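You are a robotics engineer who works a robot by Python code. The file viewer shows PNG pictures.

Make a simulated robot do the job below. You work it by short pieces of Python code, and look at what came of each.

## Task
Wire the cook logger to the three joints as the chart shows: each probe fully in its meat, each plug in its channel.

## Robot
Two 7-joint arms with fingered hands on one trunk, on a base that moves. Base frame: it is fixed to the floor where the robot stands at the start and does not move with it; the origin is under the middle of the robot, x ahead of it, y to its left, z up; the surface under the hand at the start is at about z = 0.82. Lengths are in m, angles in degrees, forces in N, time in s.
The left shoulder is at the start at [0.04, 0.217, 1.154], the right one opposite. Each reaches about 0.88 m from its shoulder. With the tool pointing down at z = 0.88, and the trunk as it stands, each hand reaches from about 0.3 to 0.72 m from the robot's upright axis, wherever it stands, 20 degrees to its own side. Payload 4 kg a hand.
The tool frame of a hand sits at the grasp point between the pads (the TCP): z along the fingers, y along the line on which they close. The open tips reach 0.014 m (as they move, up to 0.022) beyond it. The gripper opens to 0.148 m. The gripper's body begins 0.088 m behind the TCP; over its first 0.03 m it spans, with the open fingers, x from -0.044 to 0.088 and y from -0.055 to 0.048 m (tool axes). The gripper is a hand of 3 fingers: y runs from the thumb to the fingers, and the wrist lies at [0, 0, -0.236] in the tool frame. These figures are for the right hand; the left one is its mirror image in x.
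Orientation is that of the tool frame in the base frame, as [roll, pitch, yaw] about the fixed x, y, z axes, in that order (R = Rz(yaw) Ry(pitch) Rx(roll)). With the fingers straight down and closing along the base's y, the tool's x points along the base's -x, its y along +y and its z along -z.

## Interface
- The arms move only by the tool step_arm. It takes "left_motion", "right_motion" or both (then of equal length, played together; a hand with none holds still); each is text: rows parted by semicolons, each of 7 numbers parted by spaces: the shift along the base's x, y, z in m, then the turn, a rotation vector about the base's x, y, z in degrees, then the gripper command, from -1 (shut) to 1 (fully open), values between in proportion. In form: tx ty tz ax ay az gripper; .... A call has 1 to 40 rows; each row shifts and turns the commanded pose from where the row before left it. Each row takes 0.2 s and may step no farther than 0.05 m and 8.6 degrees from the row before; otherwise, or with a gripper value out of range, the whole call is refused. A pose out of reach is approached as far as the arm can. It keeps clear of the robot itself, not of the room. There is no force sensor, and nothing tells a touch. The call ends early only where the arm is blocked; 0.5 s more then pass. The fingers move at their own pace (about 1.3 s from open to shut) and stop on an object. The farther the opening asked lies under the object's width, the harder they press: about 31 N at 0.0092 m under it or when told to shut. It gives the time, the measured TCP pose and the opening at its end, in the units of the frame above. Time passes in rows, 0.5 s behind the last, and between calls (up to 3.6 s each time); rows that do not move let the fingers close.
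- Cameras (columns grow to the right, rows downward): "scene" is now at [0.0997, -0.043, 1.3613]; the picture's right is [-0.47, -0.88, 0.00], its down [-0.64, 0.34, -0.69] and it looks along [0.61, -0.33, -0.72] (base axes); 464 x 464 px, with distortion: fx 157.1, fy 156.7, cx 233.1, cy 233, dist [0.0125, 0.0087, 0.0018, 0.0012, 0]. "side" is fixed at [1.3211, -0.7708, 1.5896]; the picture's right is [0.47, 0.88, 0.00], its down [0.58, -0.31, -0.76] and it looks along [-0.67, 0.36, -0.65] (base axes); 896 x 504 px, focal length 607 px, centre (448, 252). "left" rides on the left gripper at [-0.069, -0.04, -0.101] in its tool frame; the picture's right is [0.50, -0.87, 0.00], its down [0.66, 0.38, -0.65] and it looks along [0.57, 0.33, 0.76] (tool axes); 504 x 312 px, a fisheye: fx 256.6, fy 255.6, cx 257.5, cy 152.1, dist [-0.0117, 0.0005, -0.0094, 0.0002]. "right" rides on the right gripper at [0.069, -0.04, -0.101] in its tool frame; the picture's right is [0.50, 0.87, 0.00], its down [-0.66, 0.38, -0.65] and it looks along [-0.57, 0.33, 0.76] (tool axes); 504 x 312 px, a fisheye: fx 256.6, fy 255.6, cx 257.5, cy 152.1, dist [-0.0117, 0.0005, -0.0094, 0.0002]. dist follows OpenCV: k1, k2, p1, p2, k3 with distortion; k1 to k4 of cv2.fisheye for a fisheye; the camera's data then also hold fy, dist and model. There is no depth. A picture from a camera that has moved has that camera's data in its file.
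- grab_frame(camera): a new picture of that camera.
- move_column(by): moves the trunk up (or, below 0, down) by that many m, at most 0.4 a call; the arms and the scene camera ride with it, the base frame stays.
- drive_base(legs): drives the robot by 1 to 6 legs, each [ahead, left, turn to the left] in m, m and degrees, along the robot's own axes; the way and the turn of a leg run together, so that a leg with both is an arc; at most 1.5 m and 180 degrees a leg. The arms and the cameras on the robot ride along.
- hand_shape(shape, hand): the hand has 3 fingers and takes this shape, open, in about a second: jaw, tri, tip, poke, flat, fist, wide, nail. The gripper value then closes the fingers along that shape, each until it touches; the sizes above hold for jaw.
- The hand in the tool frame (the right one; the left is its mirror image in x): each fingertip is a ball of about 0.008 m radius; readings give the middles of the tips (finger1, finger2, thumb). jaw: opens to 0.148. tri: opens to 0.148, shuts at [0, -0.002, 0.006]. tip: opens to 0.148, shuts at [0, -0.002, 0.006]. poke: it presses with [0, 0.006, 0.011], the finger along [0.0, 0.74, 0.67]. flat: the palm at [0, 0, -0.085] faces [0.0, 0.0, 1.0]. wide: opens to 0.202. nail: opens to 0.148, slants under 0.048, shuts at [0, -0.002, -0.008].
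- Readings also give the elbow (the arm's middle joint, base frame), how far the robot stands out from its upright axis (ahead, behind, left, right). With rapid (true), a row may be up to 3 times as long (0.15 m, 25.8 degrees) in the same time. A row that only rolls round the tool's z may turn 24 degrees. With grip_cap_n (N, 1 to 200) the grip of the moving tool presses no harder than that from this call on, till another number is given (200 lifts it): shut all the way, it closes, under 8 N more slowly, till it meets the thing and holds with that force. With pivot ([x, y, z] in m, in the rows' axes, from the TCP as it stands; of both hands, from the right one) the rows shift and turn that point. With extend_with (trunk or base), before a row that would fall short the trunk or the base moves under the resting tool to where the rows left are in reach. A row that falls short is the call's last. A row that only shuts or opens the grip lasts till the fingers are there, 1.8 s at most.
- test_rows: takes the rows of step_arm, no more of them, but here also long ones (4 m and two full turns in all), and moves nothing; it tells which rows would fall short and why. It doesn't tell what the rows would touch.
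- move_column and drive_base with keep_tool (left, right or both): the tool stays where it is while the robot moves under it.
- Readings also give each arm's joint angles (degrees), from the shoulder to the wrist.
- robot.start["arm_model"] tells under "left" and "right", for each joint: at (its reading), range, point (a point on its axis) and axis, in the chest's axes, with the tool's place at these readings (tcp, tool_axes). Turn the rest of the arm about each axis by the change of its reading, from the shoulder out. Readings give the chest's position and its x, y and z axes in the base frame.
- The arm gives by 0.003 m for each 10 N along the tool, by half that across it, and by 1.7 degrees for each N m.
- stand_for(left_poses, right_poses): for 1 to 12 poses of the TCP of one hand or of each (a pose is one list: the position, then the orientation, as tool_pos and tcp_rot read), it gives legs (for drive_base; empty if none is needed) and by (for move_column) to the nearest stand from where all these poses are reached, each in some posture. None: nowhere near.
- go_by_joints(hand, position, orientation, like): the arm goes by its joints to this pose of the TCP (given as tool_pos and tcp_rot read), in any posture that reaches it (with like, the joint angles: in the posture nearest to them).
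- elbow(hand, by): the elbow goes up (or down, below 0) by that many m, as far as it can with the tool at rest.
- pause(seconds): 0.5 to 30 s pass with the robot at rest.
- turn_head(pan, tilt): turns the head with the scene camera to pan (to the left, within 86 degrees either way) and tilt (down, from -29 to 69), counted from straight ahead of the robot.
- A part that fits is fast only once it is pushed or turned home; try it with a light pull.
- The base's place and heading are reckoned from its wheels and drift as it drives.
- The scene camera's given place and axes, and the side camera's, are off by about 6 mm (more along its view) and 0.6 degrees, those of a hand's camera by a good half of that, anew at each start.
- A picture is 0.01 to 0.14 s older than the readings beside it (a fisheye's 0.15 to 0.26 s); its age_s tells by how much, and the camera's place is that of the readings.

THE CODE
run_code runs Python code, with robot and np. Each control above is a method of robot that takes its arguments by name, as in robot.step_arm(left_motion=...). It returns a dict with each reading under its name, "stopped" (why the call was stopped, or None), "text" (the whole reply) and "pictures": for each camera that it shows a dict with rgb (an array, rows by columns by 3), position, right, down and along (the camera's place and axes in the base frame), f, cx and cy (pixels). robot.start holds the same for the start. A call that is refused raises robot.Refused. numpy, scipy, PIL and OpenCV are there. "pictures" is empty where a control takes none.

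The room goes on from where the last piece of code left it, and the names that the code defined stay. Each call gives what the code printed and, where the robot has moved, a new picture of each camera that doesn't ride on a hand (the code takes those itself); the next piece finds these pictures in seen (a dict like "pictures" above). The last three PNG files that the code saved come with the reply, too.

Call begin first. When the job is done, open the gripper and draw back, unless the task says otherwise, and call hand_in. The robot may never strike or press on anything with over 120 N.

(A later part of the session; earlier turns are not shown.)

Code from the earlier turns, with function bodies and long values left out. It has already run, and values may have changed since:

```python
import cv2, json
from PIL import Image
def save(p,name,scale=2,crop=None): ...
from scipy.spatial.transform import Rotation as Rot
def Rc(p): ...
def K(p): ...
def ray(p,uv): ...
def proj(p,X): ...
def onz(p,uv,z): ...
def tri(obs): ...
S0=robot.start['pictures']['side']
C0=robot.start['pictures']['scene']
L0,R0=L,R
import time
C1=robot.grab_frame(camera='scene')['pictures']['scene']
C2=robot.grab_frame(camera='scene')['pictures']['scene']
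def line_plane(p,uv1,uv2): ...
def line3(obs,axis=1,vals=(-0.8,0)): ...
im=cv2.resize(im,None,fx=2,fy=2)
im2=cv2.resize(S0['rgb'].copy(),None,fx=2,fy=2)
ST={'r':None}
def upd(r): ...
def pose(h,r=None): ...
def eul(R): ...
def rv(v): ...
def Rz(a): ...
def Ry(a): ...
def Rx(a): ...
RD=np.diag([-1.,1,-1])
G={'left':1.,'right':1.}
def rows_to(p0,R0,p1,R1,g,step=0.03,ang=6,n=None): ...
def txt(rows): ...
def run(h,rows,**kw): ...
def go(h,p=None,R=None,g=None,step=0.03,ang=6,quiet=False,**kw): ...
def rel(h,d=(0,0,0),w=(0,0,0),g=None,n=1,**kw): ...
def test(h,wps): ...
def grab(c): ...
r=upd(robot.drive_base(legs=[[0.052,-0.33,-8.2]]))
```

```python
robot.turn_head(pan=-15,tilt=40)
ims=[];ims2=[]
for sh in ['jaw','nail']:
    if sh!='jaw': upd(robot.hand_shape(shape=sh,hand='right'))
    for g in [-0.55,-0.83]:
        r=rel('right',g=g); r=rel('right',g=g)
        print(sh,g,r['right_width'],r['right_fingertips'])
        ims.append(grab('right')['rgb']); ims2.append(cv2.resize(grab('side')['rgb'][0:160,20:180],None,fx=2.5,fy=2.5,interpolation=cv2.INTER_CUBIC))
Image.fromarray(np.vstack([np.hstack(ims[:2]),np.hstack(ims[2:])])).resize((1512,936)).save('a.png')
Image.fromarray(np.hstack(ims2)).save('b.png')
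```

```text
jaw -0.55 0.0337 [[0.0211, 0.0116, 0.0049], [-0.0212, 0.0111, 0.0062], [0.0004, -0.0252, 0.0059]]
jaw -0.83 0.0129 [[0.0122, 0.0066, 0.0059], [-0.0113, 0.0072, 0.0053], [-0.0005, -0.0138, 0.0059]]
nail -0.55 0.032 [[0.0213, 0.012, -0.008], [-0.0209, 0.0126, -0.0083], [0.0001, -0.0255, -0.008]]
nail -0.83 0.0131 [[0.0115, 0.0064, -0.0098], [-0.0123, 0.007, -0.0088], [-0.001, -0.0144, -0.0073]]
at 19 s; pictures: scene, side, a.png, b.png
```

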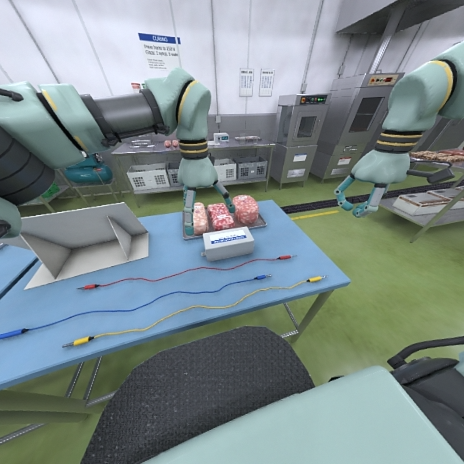

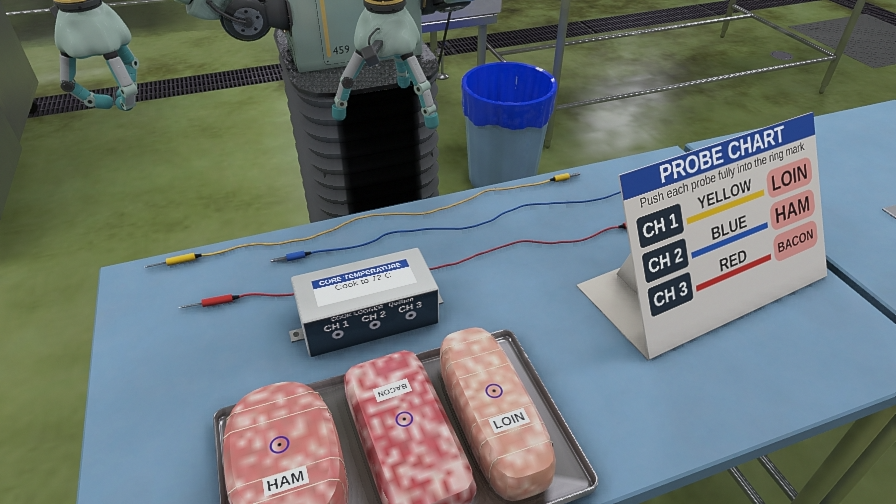

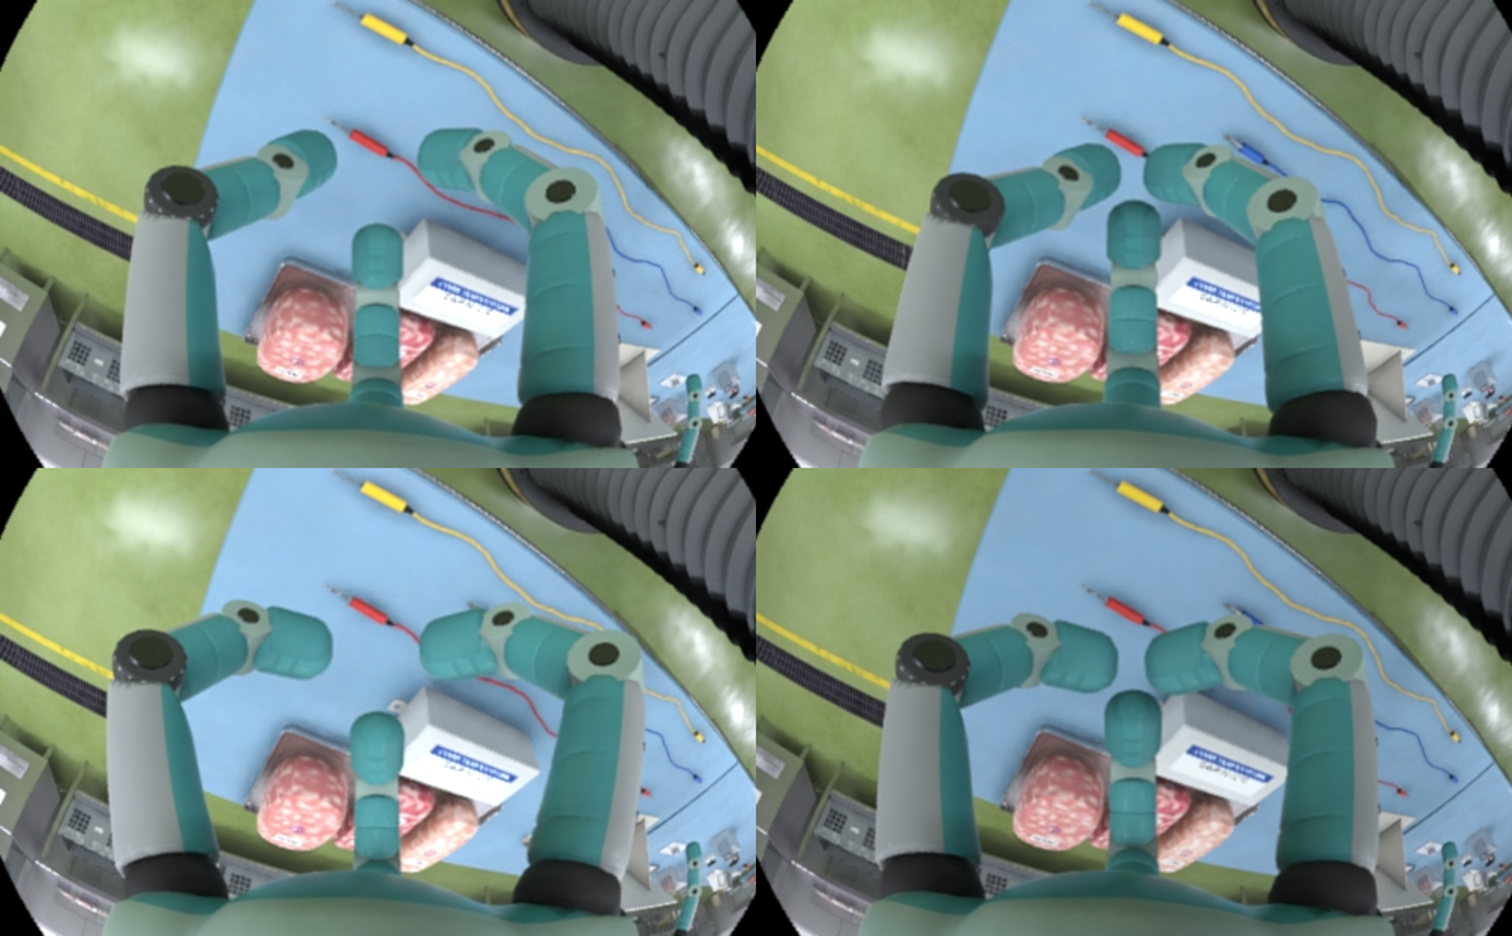

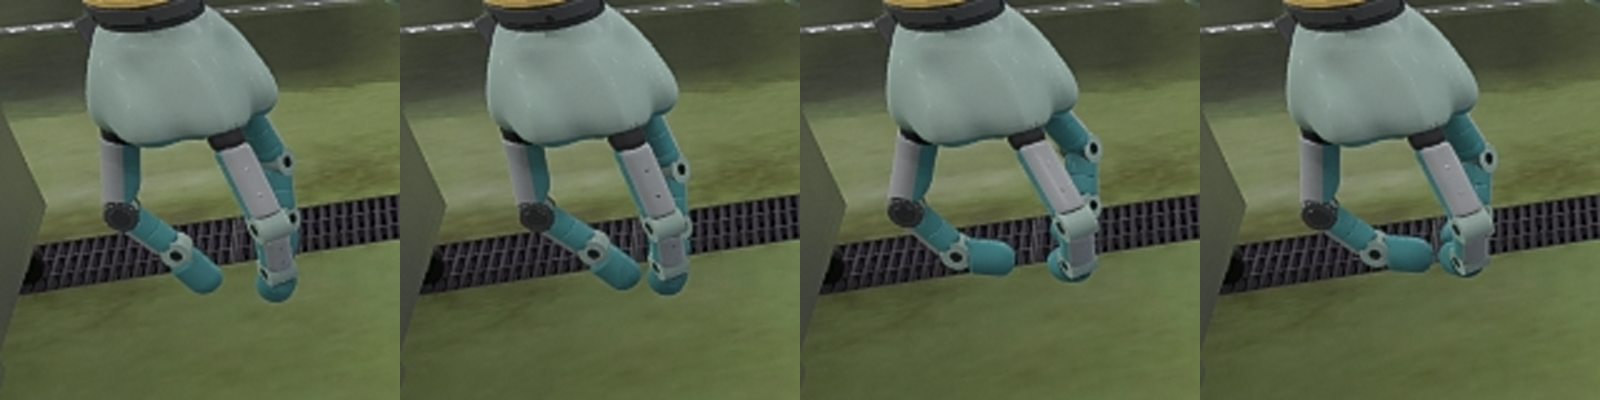

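```python
ims=[];ims2=[]
for sh in ['tip','tri','flat','poke','wide']:
    r=upd(robot.hand_shape(shape=sh,hand='right'))
    print(sh,'open',r['right_width'],r['right_fingertips'])
    for g in [0,-0.8]:
        r=rel('right',g=g); r=rel('right',g=g)
        print(sh,g,r['right_width'],r['right_fingertips'])
    ims.append(grab('right')['rgb']); ims2.append(cv2.resize(grab('side')['rgb'][0:160,20:180],None,fx=2.2,fy=2.2,interpolation=cv2.INTER_CUBIC))
Image.fromarray(np.vstack([np.hstack(ims[:3]),np.hstack(ims[3:]+[ims[0]*0])])).save('a.png')
Image.fromarray(np.hstack(ims2)).save('b.png')
```

```text
tip open 0.1447 [[0.069, 0.0402, 0.0071], [-0.0692, 0.0399, 0.0064], [0.0014, -0.0809, 0.0069]]
tip 0 0.0741 [[0.0399, 0.0241, 0.0061], [-0.0393, 0.0222, 0.0067], [-0.0001, -0.0446, 0.0055]]
tip -0.8 0.0133 [[0.0128, 0.0068, 0.0059], [-0.0125, 0.0067, 0.0059], [0.0003, -0.0147, 0.0059]]
tri open 0.1384 [[0.0699, 0.0401, 0.0072], [-0.0695, 0.0403, 0.0068], [-0.0004, -0.0814, 0.0056]]
tri 0 0.0741 [[0.0392, 0.0221, 0.0057], [-0.0389, 0.0219, 0.0069], [0.0001, -0.0448, 0.0055]]
tri -0.8 0.0147 [[0.0134, 0.0067, 0.0063], [-0.0131, 0.0069, 0.006], [0.0001, -0.015, 0.0058]]
flat open 0.142 [[0.0126, 0.0117, 0.0137], [-0.016, 0.0086, 0.0153], [0.0003, 0.0317, -0.009]]
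flat 0 0.0001 [[0.0128, 0.0117, 0.0152], [-0.0149, 0.0076, 0.0149], [0.0001, 0.0342, -0.0113]]
flat -0.8 0.0001 [[0.0128, 0.0117, 0.0152], [-0.0149, 0.0076, 0.0149], [0.0001, 0.0342, -0.0113]]
poke open 0.0001 [[0.0156, 0.0097, -0.0284], [-0.015, 0.0088, -0.0308], [0.0008, 0.0015, 0.0052]]
poke 0 0.0001 [[0.0164, 0.0099, -0.032], [-0.0162, 0.0103, -0.0333], [0.0006, 0.0004, 0.0064]]
poke -0.8 0.0001 [[0.0164, 0.0099, -0.032], [-0.0162, 0.0103, -0.0333], [0.0006, 0.0004, 0.0064]]
wide open 0.1998 [[0.0931, 0.0535, -0.0096], [-0.0936, 0.054, -0.011], [0.0003, -0.1078, -0.0124]]
wide 0 0.0995 [[0.0499, 0.0296, 0.0065], [-0.05, 0.029, 0.0057], [-0.0003, -0.0589, 0.0063]]
wide -0.8 0.0211 [[0.015, 0.0083, 0.0051], [-0.016, 0.0088, 0.006], [-0.0004, -0.0185, 0.0056]]
at 61 s; pictures: scene, side, a.png, b.png
```

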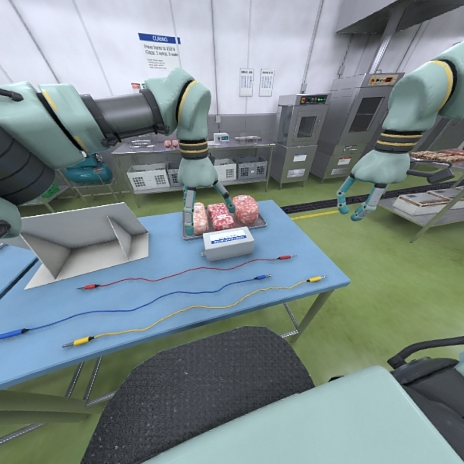

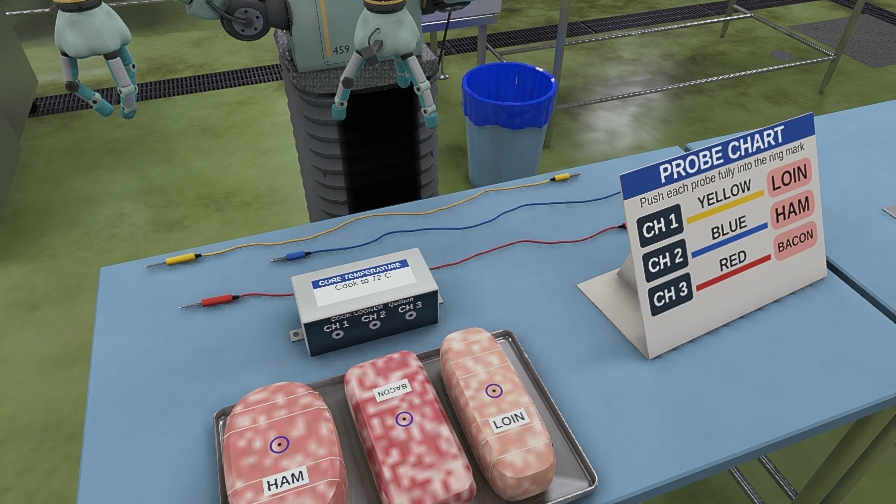

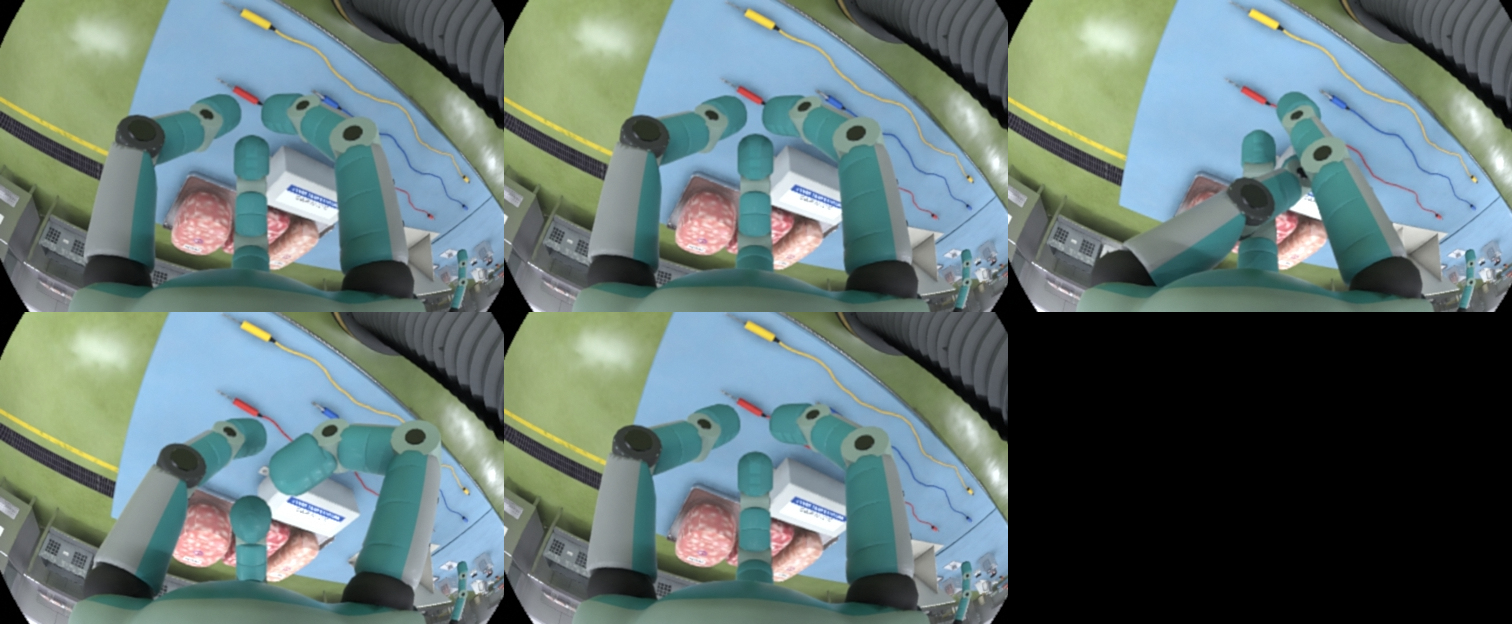

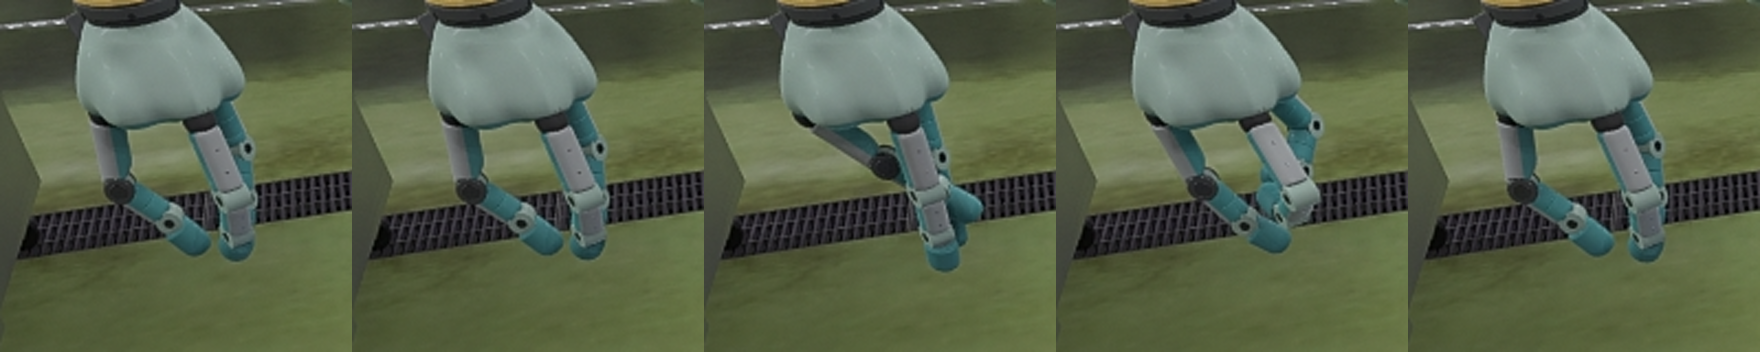

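```python
upd(robot.hand_shape(shape='jaw',hand='right'));G['right']=1.
r=rel('right',g=1)
def toolcam(h):
    p=grab(h); t,R=pose(h)
    q=dict(p); q['position']=R.T@(p['position']-t)
    for k in('right','down','along'): q[k]=R.T@p[k]
    return q
TC={h:toolcam(h) for h in('left','right')}
for h in TC: print(h,[TC[h][k] for k in('position','right','down','along')])
def onplane(p,uv,n,c):
    o,d=ray(p,uv);n=np.array(n,float);return o+d*(c-n@o)/(n@d)
for nm,uv in [('PIP',(141,128.7)),('DIP',(208,116)),('base',(128,270))]:
    print('thumb',nm,onplane(TC['right'],uv,[1,0,0],0.009))
n=np.array([0.5,-0.866,0])
for nm,uv in [('PIP',(350,134)),('DIP',(300,106.7)),('base',(378,275))]:
    X=onplane(TC['right'],uv,n,0.009)-0.009*n;print('f1',nm,X,np.hypot(X[0],X[1]))
print(proj(TC['right'],[[0.0122,0.0066,0.0059],[-0.0113,0.0072,0.0053],[-0.0005,-0.0138,0.0059]])*1.5+[756,0])
Rt=Rz(-8.2)@RD
print(test('left',[([0.62,-0.45,1.05],Rt)]))
print(test('left',[([0.68,-0.45,1.0],Rt)]))
print(test('right',[([0.55,-0.62,1.0],Rt)]))
print(ST['r']['text'])
```

```text
left [array([-0.0703, -0.0398, -0.1022]), array([ 0.502 , -0.8649,  0.0026]), array([ 0.6548,  0.378 , -0.6546]), array([0.5651, 0.3303, 0.7561])]
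right [array([ 0.0677, -0.0392, -0.0996]), array([0.5007, 0.8656, 0.0029]), array([-0.6546,  0.3809, -0.6531]), array([-0.5664,  0.325 ,  0.7573])]
thumb PIP [ 0.009  -0.05   -0.0352]
thumb DIP [ 0.009  -0.0289 -0.0121]
thumb base [ 0.009  -0.0386 -0.0809]
f1 PIP [ 0.0358  0.0207 -0.0323] 0.04135529599494071
f1 DIP [ 0.0229  0.0132 -0.0025] 0.026490277614024768
f1 base [ 0.0314  0.0181 -0.0812] 0.0362383555255295
[[1178.9497  182.4578]
 [1144.6918  230.4606]
 [1106.4361  184.2702]]
every row is in reach
left fingertips at the last pose, as now bent (base frame): [[0.695, -0.418, 1.046], [0.555, -0.398, 1.046], [0.607, -0.53, 1.046]]
left hand would fall short: row 1 (row 1: the arm is stretched; short by 0.039 m and 0.0 degrees; no clear posture reaches the last pose from here; it does with the base 0.1 m ahead and 0.0 to the left; it does with the tool turned by [-4.0, -30.0, 0.0] degrees about the base axes; with extend_with the robot looks for a place from which the rows are in reach)
left fingertips at the last pose, as now bent (base frame): [[0.755, -0.418, 0.996], [0.615, -0.398, 0.996], [0.667, -0.53, 0.996]]
right hand would fall short: row 1 (row 1: joint 1, 2 at its end (1 is at the shoulder); short by 0.007 m and 0.0 degrees; another posture of the arm reaches the last pose; with extend_with the robot looks for a place from which the rows are in reach)
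right fingertips at the last pose, as now bent (base frame): [[0.487, -0.569, 0.993], [0.626, -0.591, 0.993], [0.539, -0.701, 0.994]]
clock: 61.9
left_tool_pos: [0.511, -0.4461, 1.1347]
left_tcp_rot: [179.9, -0.2, 172.3]
left_width: 0.1478
left_shape: jaw
left_fingertips: [[-0.0715, 0.041, 0.0057], [0.0711, 0.0403, 0.0059], [0.0001, -0.0817, 0.0064]]
left_joint angles: [118.2, 3.0, -93.8, 71.0, -103.4, 119.7, -62.0]
left_elbow: [0.4168, -0.1846, 1.3271]
right_tool_pos: [0.3426, -0.8229, 1.1456]
right_tcp_rot: [179.8, -0.1, 172.3]
right_width: 0.1472
right_shape: jaw
right_fingertips: [[0.0705, 0.0407, 0.0058], [-0.0702, 0.0396, 0.0062], [-0.0006, -0.0817, 0.0061]]
right_joint angles: [-8.4, 126.0, 17.7, 101.3, -88.5, 108.3, 74.9]
right_elbow: [0.0618, -0.8533, 1.3708]
right joints allow a turn about the tool's z of: [100.0, -240.0]
trunk travel left (down, up): [-0.325, 0.181]
robot x, y, heading: [0.0288, -0.3391, -7.7]
stands out: [0.587, 0.276, 0.277, 0.587]
chest position: [0.0328, -0.3409, 1.1538]
chest axes: [[0.991, -0.1338, -0.0039], [0.1338, 0.991, 0.002], [0.0036, -0.0025, 1.0]]
head pan, tilt: [-15.0, 40.0]
at 62 s; pictures: scene, side
```

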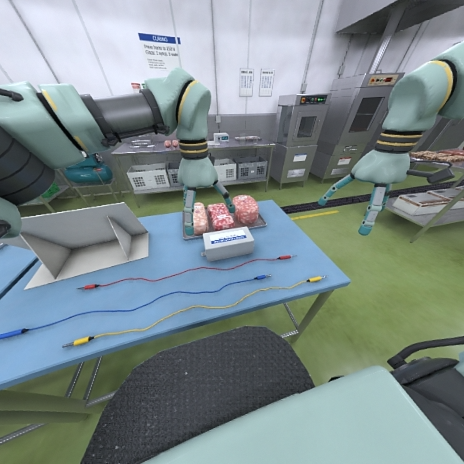

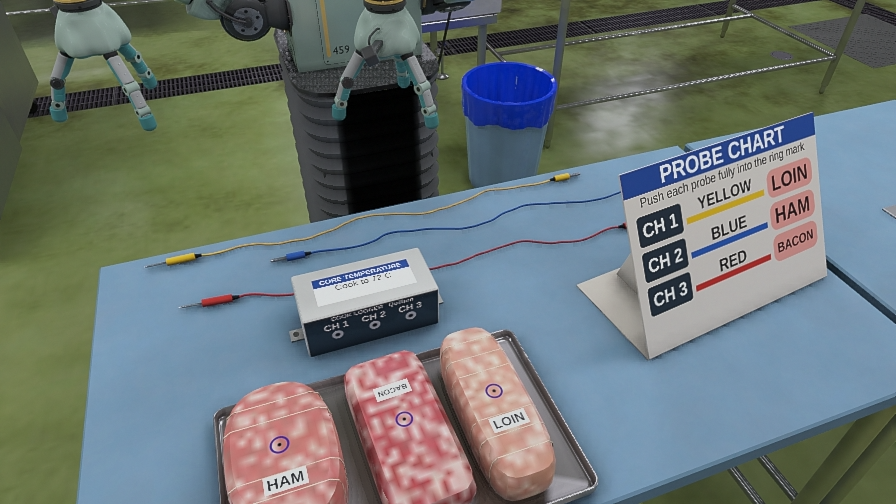

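```python
from scipy.optimize import least_squares
AM=robot.start['arm_model']
def fk(h,q,full=False):
    m=AM[h];R=np.eye(3);t=np.zeros(3);pts=[]
    for i in range(7):
        a=np.array(m['axis'][i]);a=a/np.linalg.norm(a);p=np.array(m['point'][i])
        pts.append(R@p+t)
        Ri=Rot.from_rotvec(a*np.radians(q[i]-m['at'][i])).as_matrix()
        t=t+R@(p-Ri@p);R=R@Ri
    T=np.array(m['tool_axes']).T
    if full: return R@np.array(m['tcp'])+t,R@T,np.array(pts)
    return R@np.array(m['tcp'])+t,R@T
def chest(r=None):
    r=r or ST['r'];return np.array(r['chest position']),np.array(r['chest axes']).T
for h in('left','right'):
    p,R=fk(h,ST['r'][h+'_joint angles']);c,A=chest();print(A@p+c,eul(A@R),pose(h)[0])
def ik(h,p,R,ch=None,seeds=None,n=12,rng=np.random.default_rng(0)):
    c,A=ch or chest();pl=A.T@(np.array(p)-c);Rl=A.T@R
    lo,hi=np.array(AM[h]['range']).T;mid=(lo+hi)/2;half=(hi-lo)/2
    def f(q):
        a,B=fk(h,q);return np.r_[(a-pl)*1000,Rot.from_matrix(B@Rl.T).as_rotvec(degrees=True)*3,((q-mid)/half)**3*0.5]
    out=[]
    seeds=seeds if seeds is not None else [rng.uniform(lo*0.8+0.2*mid,hi*0.8+0.2*mid) for i in range(n)]
    for s in seeds:
        s=np.clip(s,lo+1e-2,hi-1e-2)
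        o=least_squares(f,s,bounds=(lo,hi),max_nfev=60)
        e=np.linalg.norm(o.fun[:6]);mg=np.min(np.minimum(o.x-lo,hi-o.x))
        out.append((round(e,1),round(mg),np.round(o.x),np.round(A@fk(h,o.x,True)[2][3]+c,3)))
    out.sort(key=lambda z:(z[0]>1,-z[1] if z[0]<=1 else z[0]))
    return out
t=time.time()
for o in ik('right',[0.55,-0.62,1.0],Rt)[:8]: print(o)
print(time.time()-t)
for o in ik('right',[0.55,-0.62,1.0],Rz(150)@Rt)[:8]: print(o)
for o in ik('left',[0.55,-0.22,1.0],Rt)[:8]: print(o)
```

```text
[ 0.5073 -0.4429  1.1379] [179.9938   0.0976 172.3056] [ 0.511  -0.4461  1.1347]
[ 0.3385 -0.8203  1.1489] [179.9615   0.1604 172.2189] [ 0.3426 -0.8229  1.1456]
(np.float64(0.0), 44, array([ 106.,   34., -103.,   84., -110.,  107.,  105.]), array([ 0.32 , -0.778,  1.238]))
(np.float64(0.0), 44, array([ 107.,   34., -103.,   84., -110.,  106.,  105.]), array([ 0.32 , -0.778,  1.239]))
(np.float64(0.0), 27, array([ 101.,   35.,  -93.,   84.,  137., -115.,   -2.]), array([ 0.323, -0.782,  1.213]))
(np.float64(0.0), 0, array([ 128.,  -23.,  145.,   84., -113.,  -74., -102.]), array([ 0.34 , -0.47 ,  1.344]))
(np.float64(0.0), 0, array([ 128.,  -23.,  145.,   84., -113.,  -74., -102.]), array([ 0.34 , -0.47 ,  1.344]))
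(np.float64(3.6), 0, array([-66., 147.,  64.,  86., -97.,  95., 108.]), array([ 0.312, -0.772,  1.273]))
(np.float64(3.6), 0, array([-66., 147.,  64.,  86., 140., -95., -15.]), array([ 0.312, -0.772,  1.273]))
(np.float64(39.4), 0, array([ 86., -23.,  65.,  66.,  28., 164., -24.]), array([ 0.399, -0.488,  1.144]))
1.0858078002929688
(np.float64(0.0), 45, array([ 106.,   34., -102.,   84., -111.,  107.,  -45.]), array([ 0.32 , -0.779,  1.236]))
(np.float64(0.0), 43, array([ 107.,   34., -104.,   84., -109.,  106.,  -45.]), array([ 0.319, -0.778,  1.242]))
(np.float64(0.0), 27, array([  94.,   35.,  -81.,   84.,  137., -127., -144.]), array([ 0.329, -0.781,  1.179]))
(np.float64(0.0), 0, array([ 128.,  -23.,  145.,   84., -113.,  -74.,  108.]), array([ 0.34 , -0.47 ,  1.344]))
(np.float64(0.0), 0, array([ 128.,  -23.,  145.,   84., -113.,  -74.,  108.]), array([ 0.34 , -0.47 ,  1.344]))
(np.float64(2.3), 0, array([ 128.,   21., -147.,   84.,  157.,  -72.,  172.]), array([ 0.311, -0.709,  1.349]))
(np.float64(2.3), 0, array([ 128.,   21., -147.,   84.,  157.,  -72.,  172.]), array([ 0.311, -0.709,  1.349]))
(np.float64(39.4), 0, array([  86.,  -23.,   65.,   66.,   -3., -164.,  155.]), array([ 0.399, -0.488,  1.144]))
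(np.float64(0.0), 45, array([ 102.,   38.,  -93.,   99., -117.,  114.,  -67.]), array([0.423, 0.028, 1.216]))
(np.float64(0.0), 44, array([ 108.,   37., -103.,   99., -109.,  104.,  -64.]), array([0.417, 0.025, 1.246]))
(np.float64(0.0), 44, array([ 108.,   37., -103.,   99., -109.,  104.,  -64.]), array([0.417, 0.025, 1.246]))
(np.float64(0.0), 3, array([ 121.,   32., -123.,   99.,  140.,  -86.,  169.]), array([0.402, 0.006, 1.307]))
(np.float64(0.0), 0, array([-60., 147.,  59.,  99., -92.,  88., -61.]), array([0.404, 0.009, 1.301]))
(np.float64(0.0), 0, array([-60., 147.,  59.,  99., -92.,  88., -61.]), array([0.404, 0.009, 1.301]))
(np.float64(0.0), 0, array([-60., 147.,  59.,  99., 139., -88., 171.]), array([0.404, 0.009, 1.301]))
(np.float64(66.8), 0, array([135., -23., 144., 113.,  57.,  69., 172.]), array([ 0.34 , -0.289,  1.378]))
at 62 s; pictures: none, as the robot has not moved
```

```python
go('left',[0.42,-0.08,1.13],Rt)
s=ik('right',[0.45,-0.68,1.14],Rt,seeds=[np.array([106,34,-103,84,-110,107,105.])]);print(s)
r=upd(robot.go_by_joints(hand='right',position=[0.45,-0.68,1.14],orientation=list(eul(Rt)),like=list(s[0][2])))
print(r['text'])
```

```text
left at [ 0.4195 -0.0764  1.1305] err [-0.5  3.6  0.5] ang 0.00 w 0.1478 j [133.1, 62.1, -100.9, 118.9, -106.7, 131.0, -79.3]
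[(np.float64(0.0), 39, array([ 127.,   47., -105.,   95., -108.,  125.,   94.]), array([ 0.223, -0.83 ,  1.313]))]
clock: 72.1
left_tool_pos: [0.4181, -0.0758, 1.1304]
left_tcp_rot: [-179.9, 0.0, 171.9]
left_width: 0.1478
left_shape: jaw
left_fingertips: [[-0.0715, 0.041, 0.0057], [0.0711, 0.0403, 0.0059], [0.0001, -0.0817, 0.0064]]
left_joint angles: [132.6, 62.3, -100.0, 119.2, -107.1, 131.6, -79.3]
left_elbow: [0.2859, 0.158, 1.2855]
right_tool_pos: [0.4504, -0.68, 1.1397]
right_tcp_rot: [-180.0, 0.0, 171.8]
right_width: 0.1473
right_shape: jaw
right_fingertips: [[0.0705, 0.0407, 0.0058], [-0.0701, 0.0415, 0.0064], [-0.0006, -0.0817, 0.0061]]
right_joint angles: [126.6, 47.6, -103.0, 96.3, -109.6, 127.1, 93.9]
right_elbow: [0.222, -0.8344, 1.3109]
trunk travel left (down, up): [-0.325, 0.181]
robot x, y, heading: [0.0288, -0.3391, -7.7]
stands out: [0.545, 0.276, 0.597, 0.54]
chest position: [0.0331, -0.3382, 1.1536]
chest axes: [[0.991, -0.1338, -0.0037], [0.1338, 0.991, -0.0002], [0.0037, -0.0003, 1.0]]
head pan, tilt: [-15.0, 40.0]
at 72 s; pictures: scene, side
```

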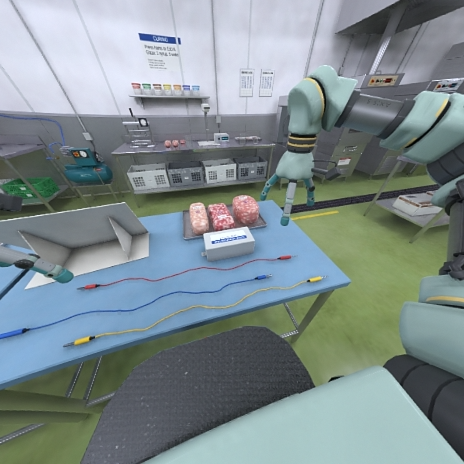

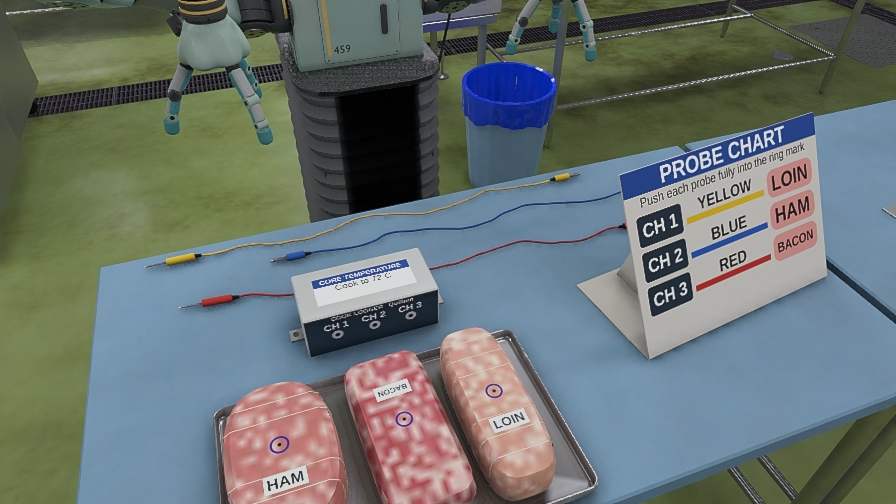

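```python
def ori(yaw=0,fwd=0,side=0,head=-8.2):
    # fwd: fingers point away from robot; side: fingers point to the left
    return Rz(head)@Ry(-fwd)@Rx(side)@Rz(yaw)@RD
V=[]
plan=[([0.56,-0.62,1.06],ori(0)),([0.62,-0.68,1.04],ori(45)),([0.68,-0.68,1.06],ori(100,15)),([0.72,-0.60,1.06],ori(150,25)),([0.76,-0.55,1.06],ori(150,35)),([0.72,-0.46,1.05],ori(200,25)),([0.62,-0.46,1.04],ori(240,0))]
print(test('right',plan))
for p,R in plan:
    r=go('right',p,R,step=0.04,ang=8)
    if r['stopped']:break
    upd(robot.pause(seconds=0.5));V.append(grab('right'))
def mosaic(ps,name,nc=3,scale=1):
    ims=[p['rgb'] if isinstance(p,dict) else p for p in ps]
    while len(ims)%nc: ims.append(ims[0]*0)
    save(np.vstack([np.hstack(ims[i:i+nc]) for i in range(0,len(ims),nc)]),name,scale)
mosaic(V,'a.png')
```

```text
every row is in reach
right fingertips at the last pose, as now bent (base frame): [[0.695, -0.43, 1.034], [0.609, -0.54, 1.034], [0.555, -0.409, 1.034]]
right at [ 0.5592 -0.6198  1.0618] err [-0.8  0.2  1.8] ang 0.14 w 0.1473 j [111.6, 32.4, -100.9, 79.2, -111.1, 115.8, 97.7]
right at [ 0.6193 -0.6804  1.0373] err [-0.7 -0.4 -2.7] ang 0.46 w 0.1473 j [109.2, 26.6, -109.0, 54.3, -106.9, 112.4, 34.0]
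right at [ 0.6808 -0.6808  1.0616] err [ 0.8 -0.8  1.6] ang 0.22 w 0.1473 j [109.8, 25.6, -107.0, 53.9, -107.0, 96.3, -12.2]
right at [ 0.7205 -0.5994  1.0598] err [ 0.5  0.6 -0.2] ang 0.13 w 0.1473 j [109.3, 19.6, -107.3, 59.6, -109.4, 84.0, -43.9]
right at [ 0.7616 -0.5495  1.0609] err [1.6 0.5 0.9] ang 0.22 w 0.1473 j [107.1, 14.2, -106.3, 59.0, -116.5, 75.0, -31.8]
right at [ 0.7162 -0.4602  1.0489] err [-3.8 -0.2 -1.1] ang 0.31 w 0.1473 j [110.2, 4.8, -110.6, 57.5, -106.6, 82.7, -81.2]
right at [ 0.6214 -0.4615  1.0419] err [ 1.4 -1.5  1.9] ang 0.32 w 0.1473 j [112.3, 5.4, -113.3, 56.0, -92.5, 103.8, -137.1]
at 88 s; pictures: scene, side, a.png
```

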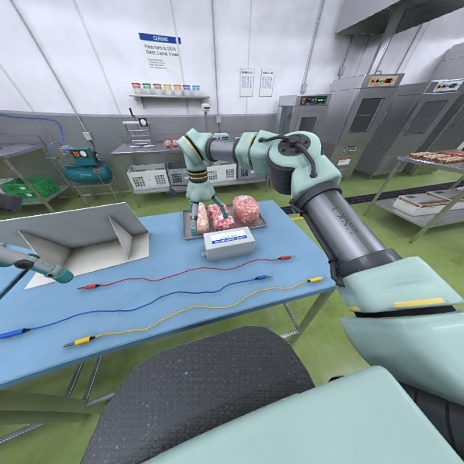

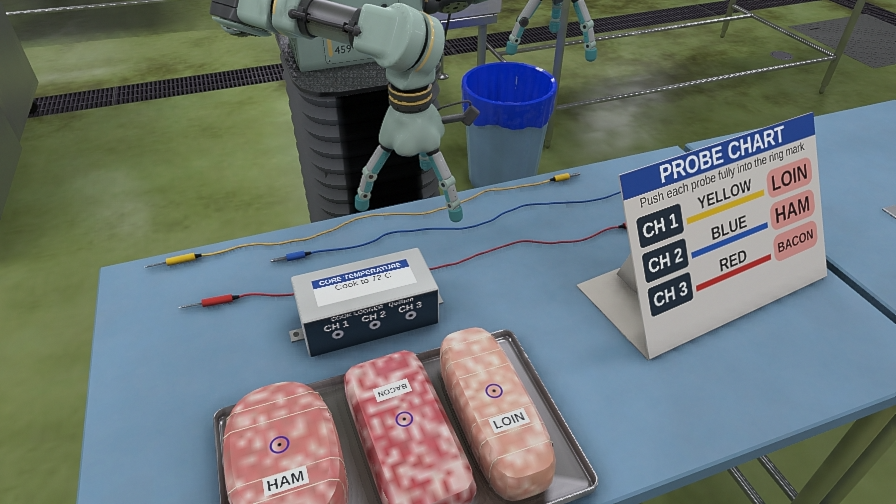

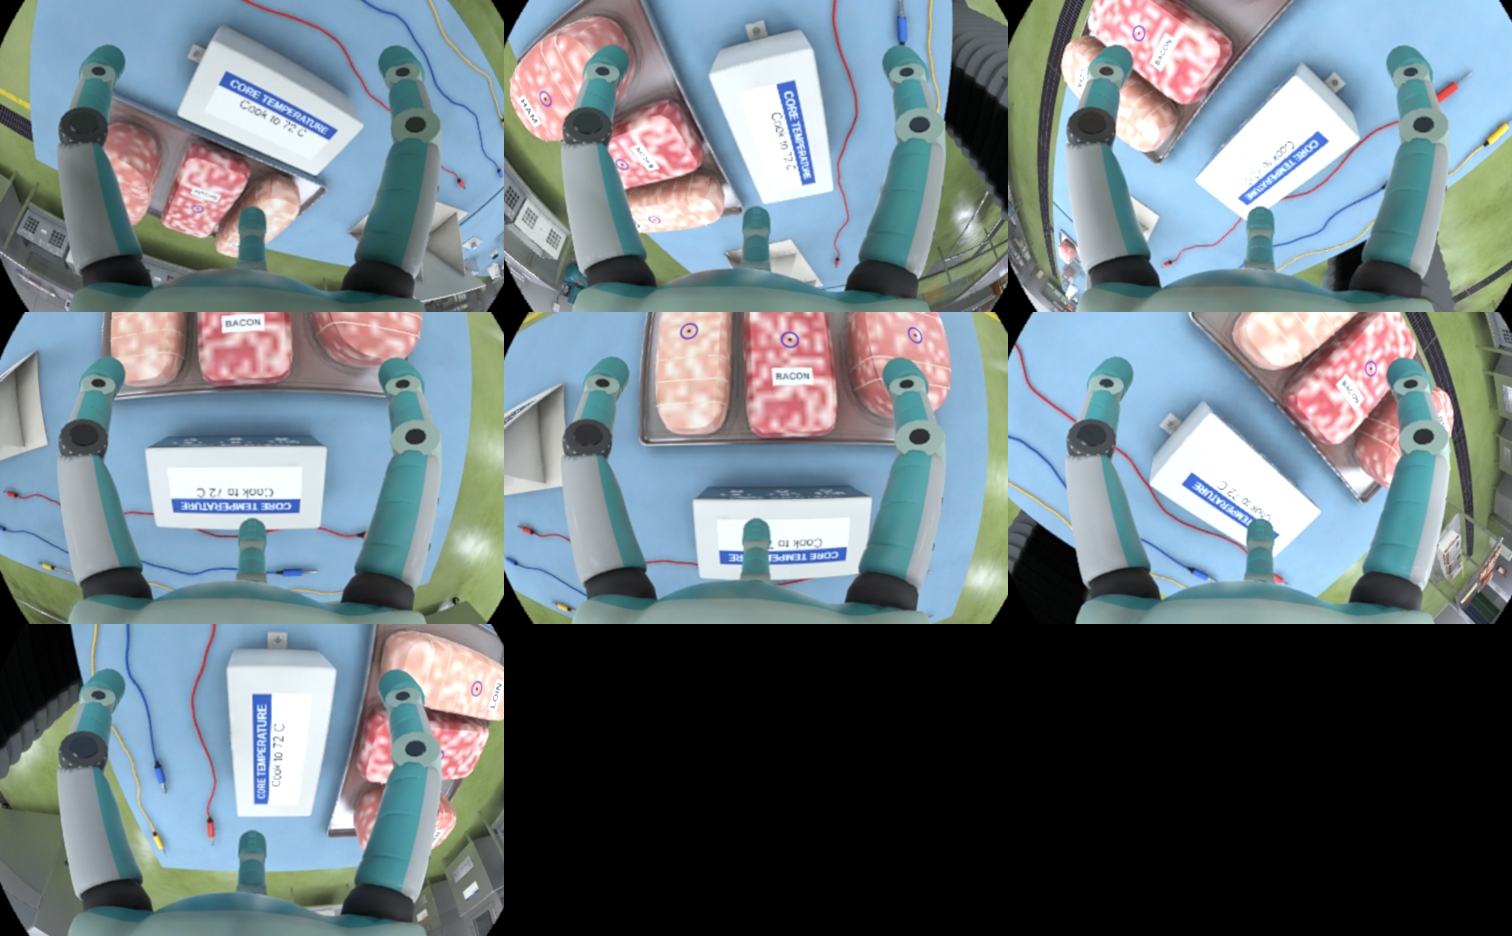

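```python
for v in V:
    t,R=pose('right',v['st']); print(t,v['position'],R.T@(v['position']-t), Rot.from_matrix(Rc(TC['right']).T@R.T@Rc(v)).as_rotvec(degrees=True))
for i in range(4):
    for s in(1,-1):
        r=rel('right',(0.01*s,0,0));c=grab('right');t,R=pose('right')
        print(s,t,r['right_tcp_rot'],c['position'],R.T@(c['position']-t),r['chest position'],r['left_tool_pos'])
for i in range(3):
    r=upd(robot.pause(seconds=0.5));c=grab('right');print(r['right_tool_pos'],r['right_tcp_rot'],c['position'])
```

```text
[ 0.5596 -0.6197  1.0615] [ 0.4848 -0.6501  1.1608] [ 0.0697 -0.0409 -0.0992] [-0.0714  0.0065  0.1758]
[ 0.6195 -0.6804  1.0375] [ 0.5881 -0.7523  1.139 ] [ 0.0681 -0.0385 -0.1017] [0.0534 0.1565 0.0538]
[ 0.6811 -0.6805  1.062 ] [ 0.6954 -0.7437  1.1717] [ 0.0687 -0.0397 -0.0997] [0.0064 0.0382 0.2027]
[ 0.7205 -0.5995  1.0598] [ 0.748  -0.6039  1.1834] [ 0.0674 -0.0381 -0.1003] [-0.145   0.1236  0.1739]
[ 0.7618 -0.549   1.0606] [ 0.7686 -0.549   1.1878] [ 0.0671 -0.0403 -0.1005] [0.0238 0.1342 0.339 ]
[ 0.7162 -0.4599  1.0487] [ 0.7291 -0.3994  1.1616] [ 0.0695 -0.04   -0.1007] [-0.0458  0.085   0.0932]
[ 0.6213 -0.4616  1.0418] [ 0.6341 -0.3819  1.1414] [ 0.0708 -0.0395 -0.0993] [-0.0806  0.1665 -0.0435]
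1 [ 0.6326 -0.4606  1.0393] [-179.8, -0.2, 51.7] [ 0.6432 -0.3826  1.1416] [ 0.0681 -0.0404 -0.1019] [0.0355, -0.3361, 1.1539] [0.4183, -0.0736, 1.13]
-1 [ 0.6213 -0.4604  1.0407] [-180.0, -0.2, 51.7] [ 0.6321 -0.3815  1.1418] [ 0.069  -0.0404 -0.1009] [0.035, -0.3365, 1.1539] [0.4184, -0.0757, 1.1304]
1 [ 0.6309 -0.46    1.0388] [-179.8, -0.2, 51.7] [ 0.6424 -0.3819  1.1411] [ 0.0688 -0.0397 -0.1019] [0.0354, -0.3362, 1.1539] [0.4188, -0.0754, 1.1302]
-1 [ 0.6228 -0.4597  1.0414] [-180.0, -0.2, 51.7] [ 0.6332 -0.382   1.1423] [ 0.0678 -0.04   -0.1007] [0.0349, -0.3366, 1.1539] [0.4183, -0.0758, 1.1305]
1 [ 0.6315 -0.4604  1.0413] [-179.8, -0.2, 51.7] [ 0.6434 -0.381   1.1407] [ 0.07   -0.0402 -0.099 ] [0.0354, -0.3362, 1.1539] [0.4189, -0.0753, 1.1302]
-1 [ 0.6232 -0.4609  1.0426] [-180.0, -0.2, 51.7] [ 0.6325 -0.3819  1.1428] [ 0.0681 -0.0417 -0.1   ] [0.035, -0.3366, 1.1539] [0.4184, -0.0758, 1.1305]
1 [ 0.6331 -0.459   1.041 ] [-179.8, -0.2, 51.7] [ 0.6441 -0.3812  1.1424] [ 0.0682 -0.0399 -0.101 ] [0.0355, -0.3361, 1.1539] [0.4204, -0.0752, 1.1309]
-1 [ 0.621  -0.4609  1.04  ] [-179.9, -0.2, 51.7] [ 0.6328 -0.3824  1.1415] [ 0.0693 -0.0396 -0.1012] [0.035, -0.3367, 1.1539] [0.4183, -0.075, 1.1313]
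[0.6209, -0.4606, 1.04] [-179.9, -0.2, 51.7] [ 0.6328 -0.382   1.1415]
[0.621, -0.4606, 1.0399] [-179.9, -0.2, 51.7] [ 0.6329 -0.382   1.1414]
[0.621, -0.4606, 1.0399] [-179.9, -0.2, 51.7] [ 0.6329 -0.382   1.1414]
at 95 s; pictures: scene, side
```

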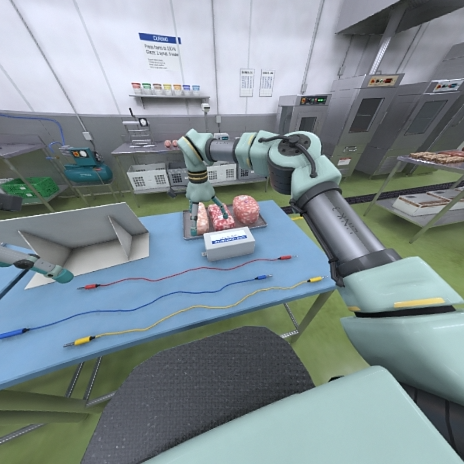

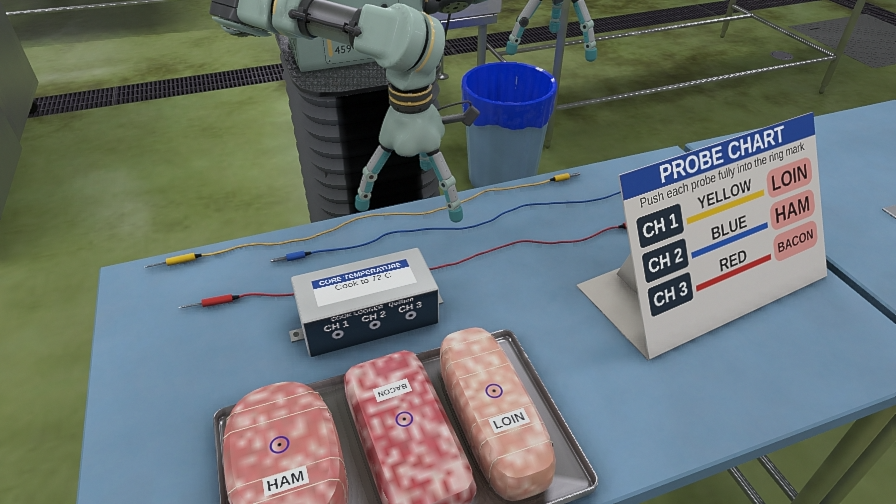

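```python
NOM={}
for h,sx in(('right',1),('left',-1)):
    al=np.array([-0.5657*sx,0.3266,0.7571]);rt=np.array([0.5,0.866*sx,0]);dn=np.cross(al,rt)
    M=np.array([rt,dn,al]).T;u,s,vt=np.linalg.svd(M);NOM[h]=(np.array([0.069*sx,-0.04,-0.101]),u@vt)
for v in V:
    t,R=pose('right',v['st']);print(Rot.from_matrix(NOM['right'][1].T@R.T@Rc(v)).as_rotvec(degrees=True),end=' ')
def rectify(p,o,ex,ey,nx,ny,res):
    gx,gy=np.meshgrid(np.arange(nx),np.arange(ny))
    X=np.array(o)+res*(gx.reshape(-1,1)*np.array(ex)+gy.reshape(-1,1)*np.array(ey))
    uv=proj(p,X).astype(np.float32).reshape(ny,nx,2)
    return cv2.remap(p['rgb'],uv[...,0],uv[...,1],cv2.INTER_CUBIC),uv
EU=Rz(-8.2)@np.array([1.,0,0]);EV=Rz(-8.2)@np.array([0,1.,0]);EZ=np.array([0,0,1.])
O0=np.array([0.274,-0.95,0])
def W(u,v,z): return O0+u*EU+v*EV+z*EZ
def UV(X): X=np.array(X)-O0; return np.stack([X@EU,X@EV,X@EZ],-1)
ims=[rectify(v,W(0.70,0.72,0.91),-EV,-EU,600,520,0.001)[0] for v in V+[S0]]
mosaic(ims,'a.png',4,0.8)
```

```text
[-0.058  -0.0905  0.0325] [ 0.0672  0.0593 -0.0893] [ 0.0198 -0.059   0.0596] [-0.1314  0.0266  0.0306] [0.0373 0.037  0.1959] [-0.0322 -0.0121 -0.05  ] [-0.0667  0.0695 -0.1867]
at 95 s; pictures: a.png
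```

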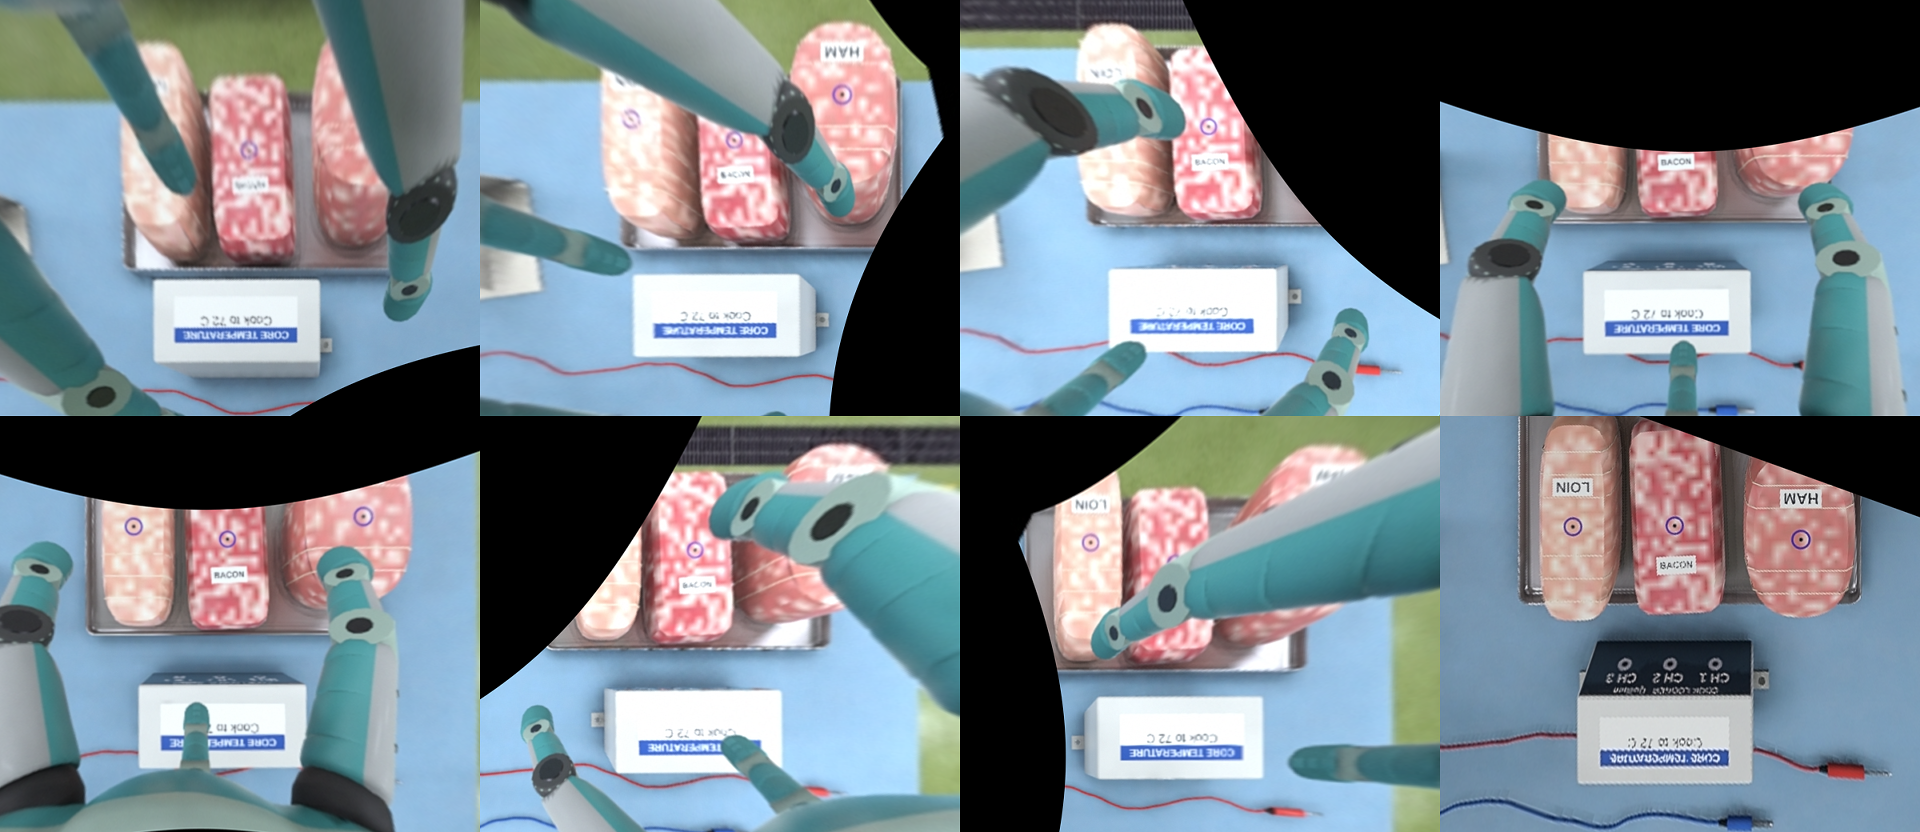

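```python
def fingermask(views):
    st=np.stack([v['rgb'].astype(float) for v in views])
    hsv=np.stack([cv2.cvtColor(v['rgb'],cv2.COLOR_RGB2HSV) for v in views]).astype(float)
    sd=st.std(0).mean(-1)
    return sd
sd=fingermask(V)
mR=np.zeros((312,504),np.uint8)
for poly in [[(78,42),(122,42),(126,75),(112,130),(148,262),(165,280),(235,272),(236,205),(270,205),(272,272),(340,280),(358,262),(390,130),(378,75),(380,42),(425,42),(445,120),(425,262),(440,311),(60,311),(76,262),(55,125)]]:
    cv2.fillPoly(mR,[np.array(poly)],255)
mR=cv2.dilate(mR,np.ones((7,7),np.uint8))
yy,xx=np.mgrid[:312,:504];mR[np.hypot(xx-257,yy-152)>255]=255;mR[:3]=255;mR[-3:]=255
MASK={'right':mR,'left':cv2.dilate(mR[:,::-1].copy(),np.ones((9,15),np.uint8))}
sift=cv2.SIFT_create(contrastThreshold=0.015)
def feats(v,mask,z=0.91,res=0.0006):
    o=W(0.68,0.68,z);nx=int(0.55/res);ny=int(0.48/res)
    im,uv=rectify(v,o,-EV,-EU,nx,ny,res)
    if mask is None: mask=np.zeros(v['rgb'].shape[:2],np.uint8)
    m=255-cv2.remap(mask,uv[...,0],uv[...,1],cv2.INTER_NEAREST,borderValue=255)
    m=cv2.erode(m,np.ones((15,15),np.uint8))
    g=cv2.cvtColor(im,cv2.COLOR_RGB2GRAY)
    kp=sift.detect(g,m)
    d={}
    for k in kp:
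        if k.size<22: k.angle=0;d[(round(k.pt[0],1),round(k.pt[1],1))]=k
    kp,de=sift.compute(g,list(d.values()))
    xy=np.array([k.pt for k in kp])-0.25
    X=o-res*(xy[:,:1]*EV+xy[:,1:]*EU)
    return dict(xy=xy*res,uv=proj(v,X),de=de)
def tracks(views,F,maxd=0.045,thr=0.004):
    par={}
    def fd(a):
        while par.setdefault(a,a)!=a: a=par[a]
        return a
    for i in range(len(F)):
        for j in range(i):
            D=np.sqrt(np.maximum(0,(F[i]['de']**2).sum(1)[:,None]+(F[j]['de']**2).sum(1)[None]-2*F[i]['de']@F[j]['de'].T))
            D[np.linalg.norm(F[i]['xy'][:,None]-F[j]['xy'][None],axis=-1)>maxd]=1e4
            for a in range(len(D)):
                o=np.argsort(D[a])[:2];b=o[0]
                if D[a,b]<230 and D[a,b]<0.7*D[a,o[1]] and np.argmin(D[:,b])==a:
                    X,e=tri([(views[i],F[i]['uv'][a]),(views[j],F[j]['uv'][b])])
                    if max(e)<thr and 0.79<X[2]<1.0: par[fd((i,a))]=fd((j,b))
    T={}
    for k in list(par): T.setdefault(fd(k),[]).append(k)
    return [[(i,F[i]['uv'][a]) for i,a in t] for t in T.values() if len(set(i for i,a in t))==len(t)]
F=[feats(v,mR) for v in V]+[feats(S0,None)]
T=tracks(V+[S0],F,thr=0.007)
print(len(T),np.bincount([len(t) for t in T]))
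```

```text
438 [  0   0 232  79  47  43  23  14]
at 95 s; pictures: none, as the robot has not moved
```

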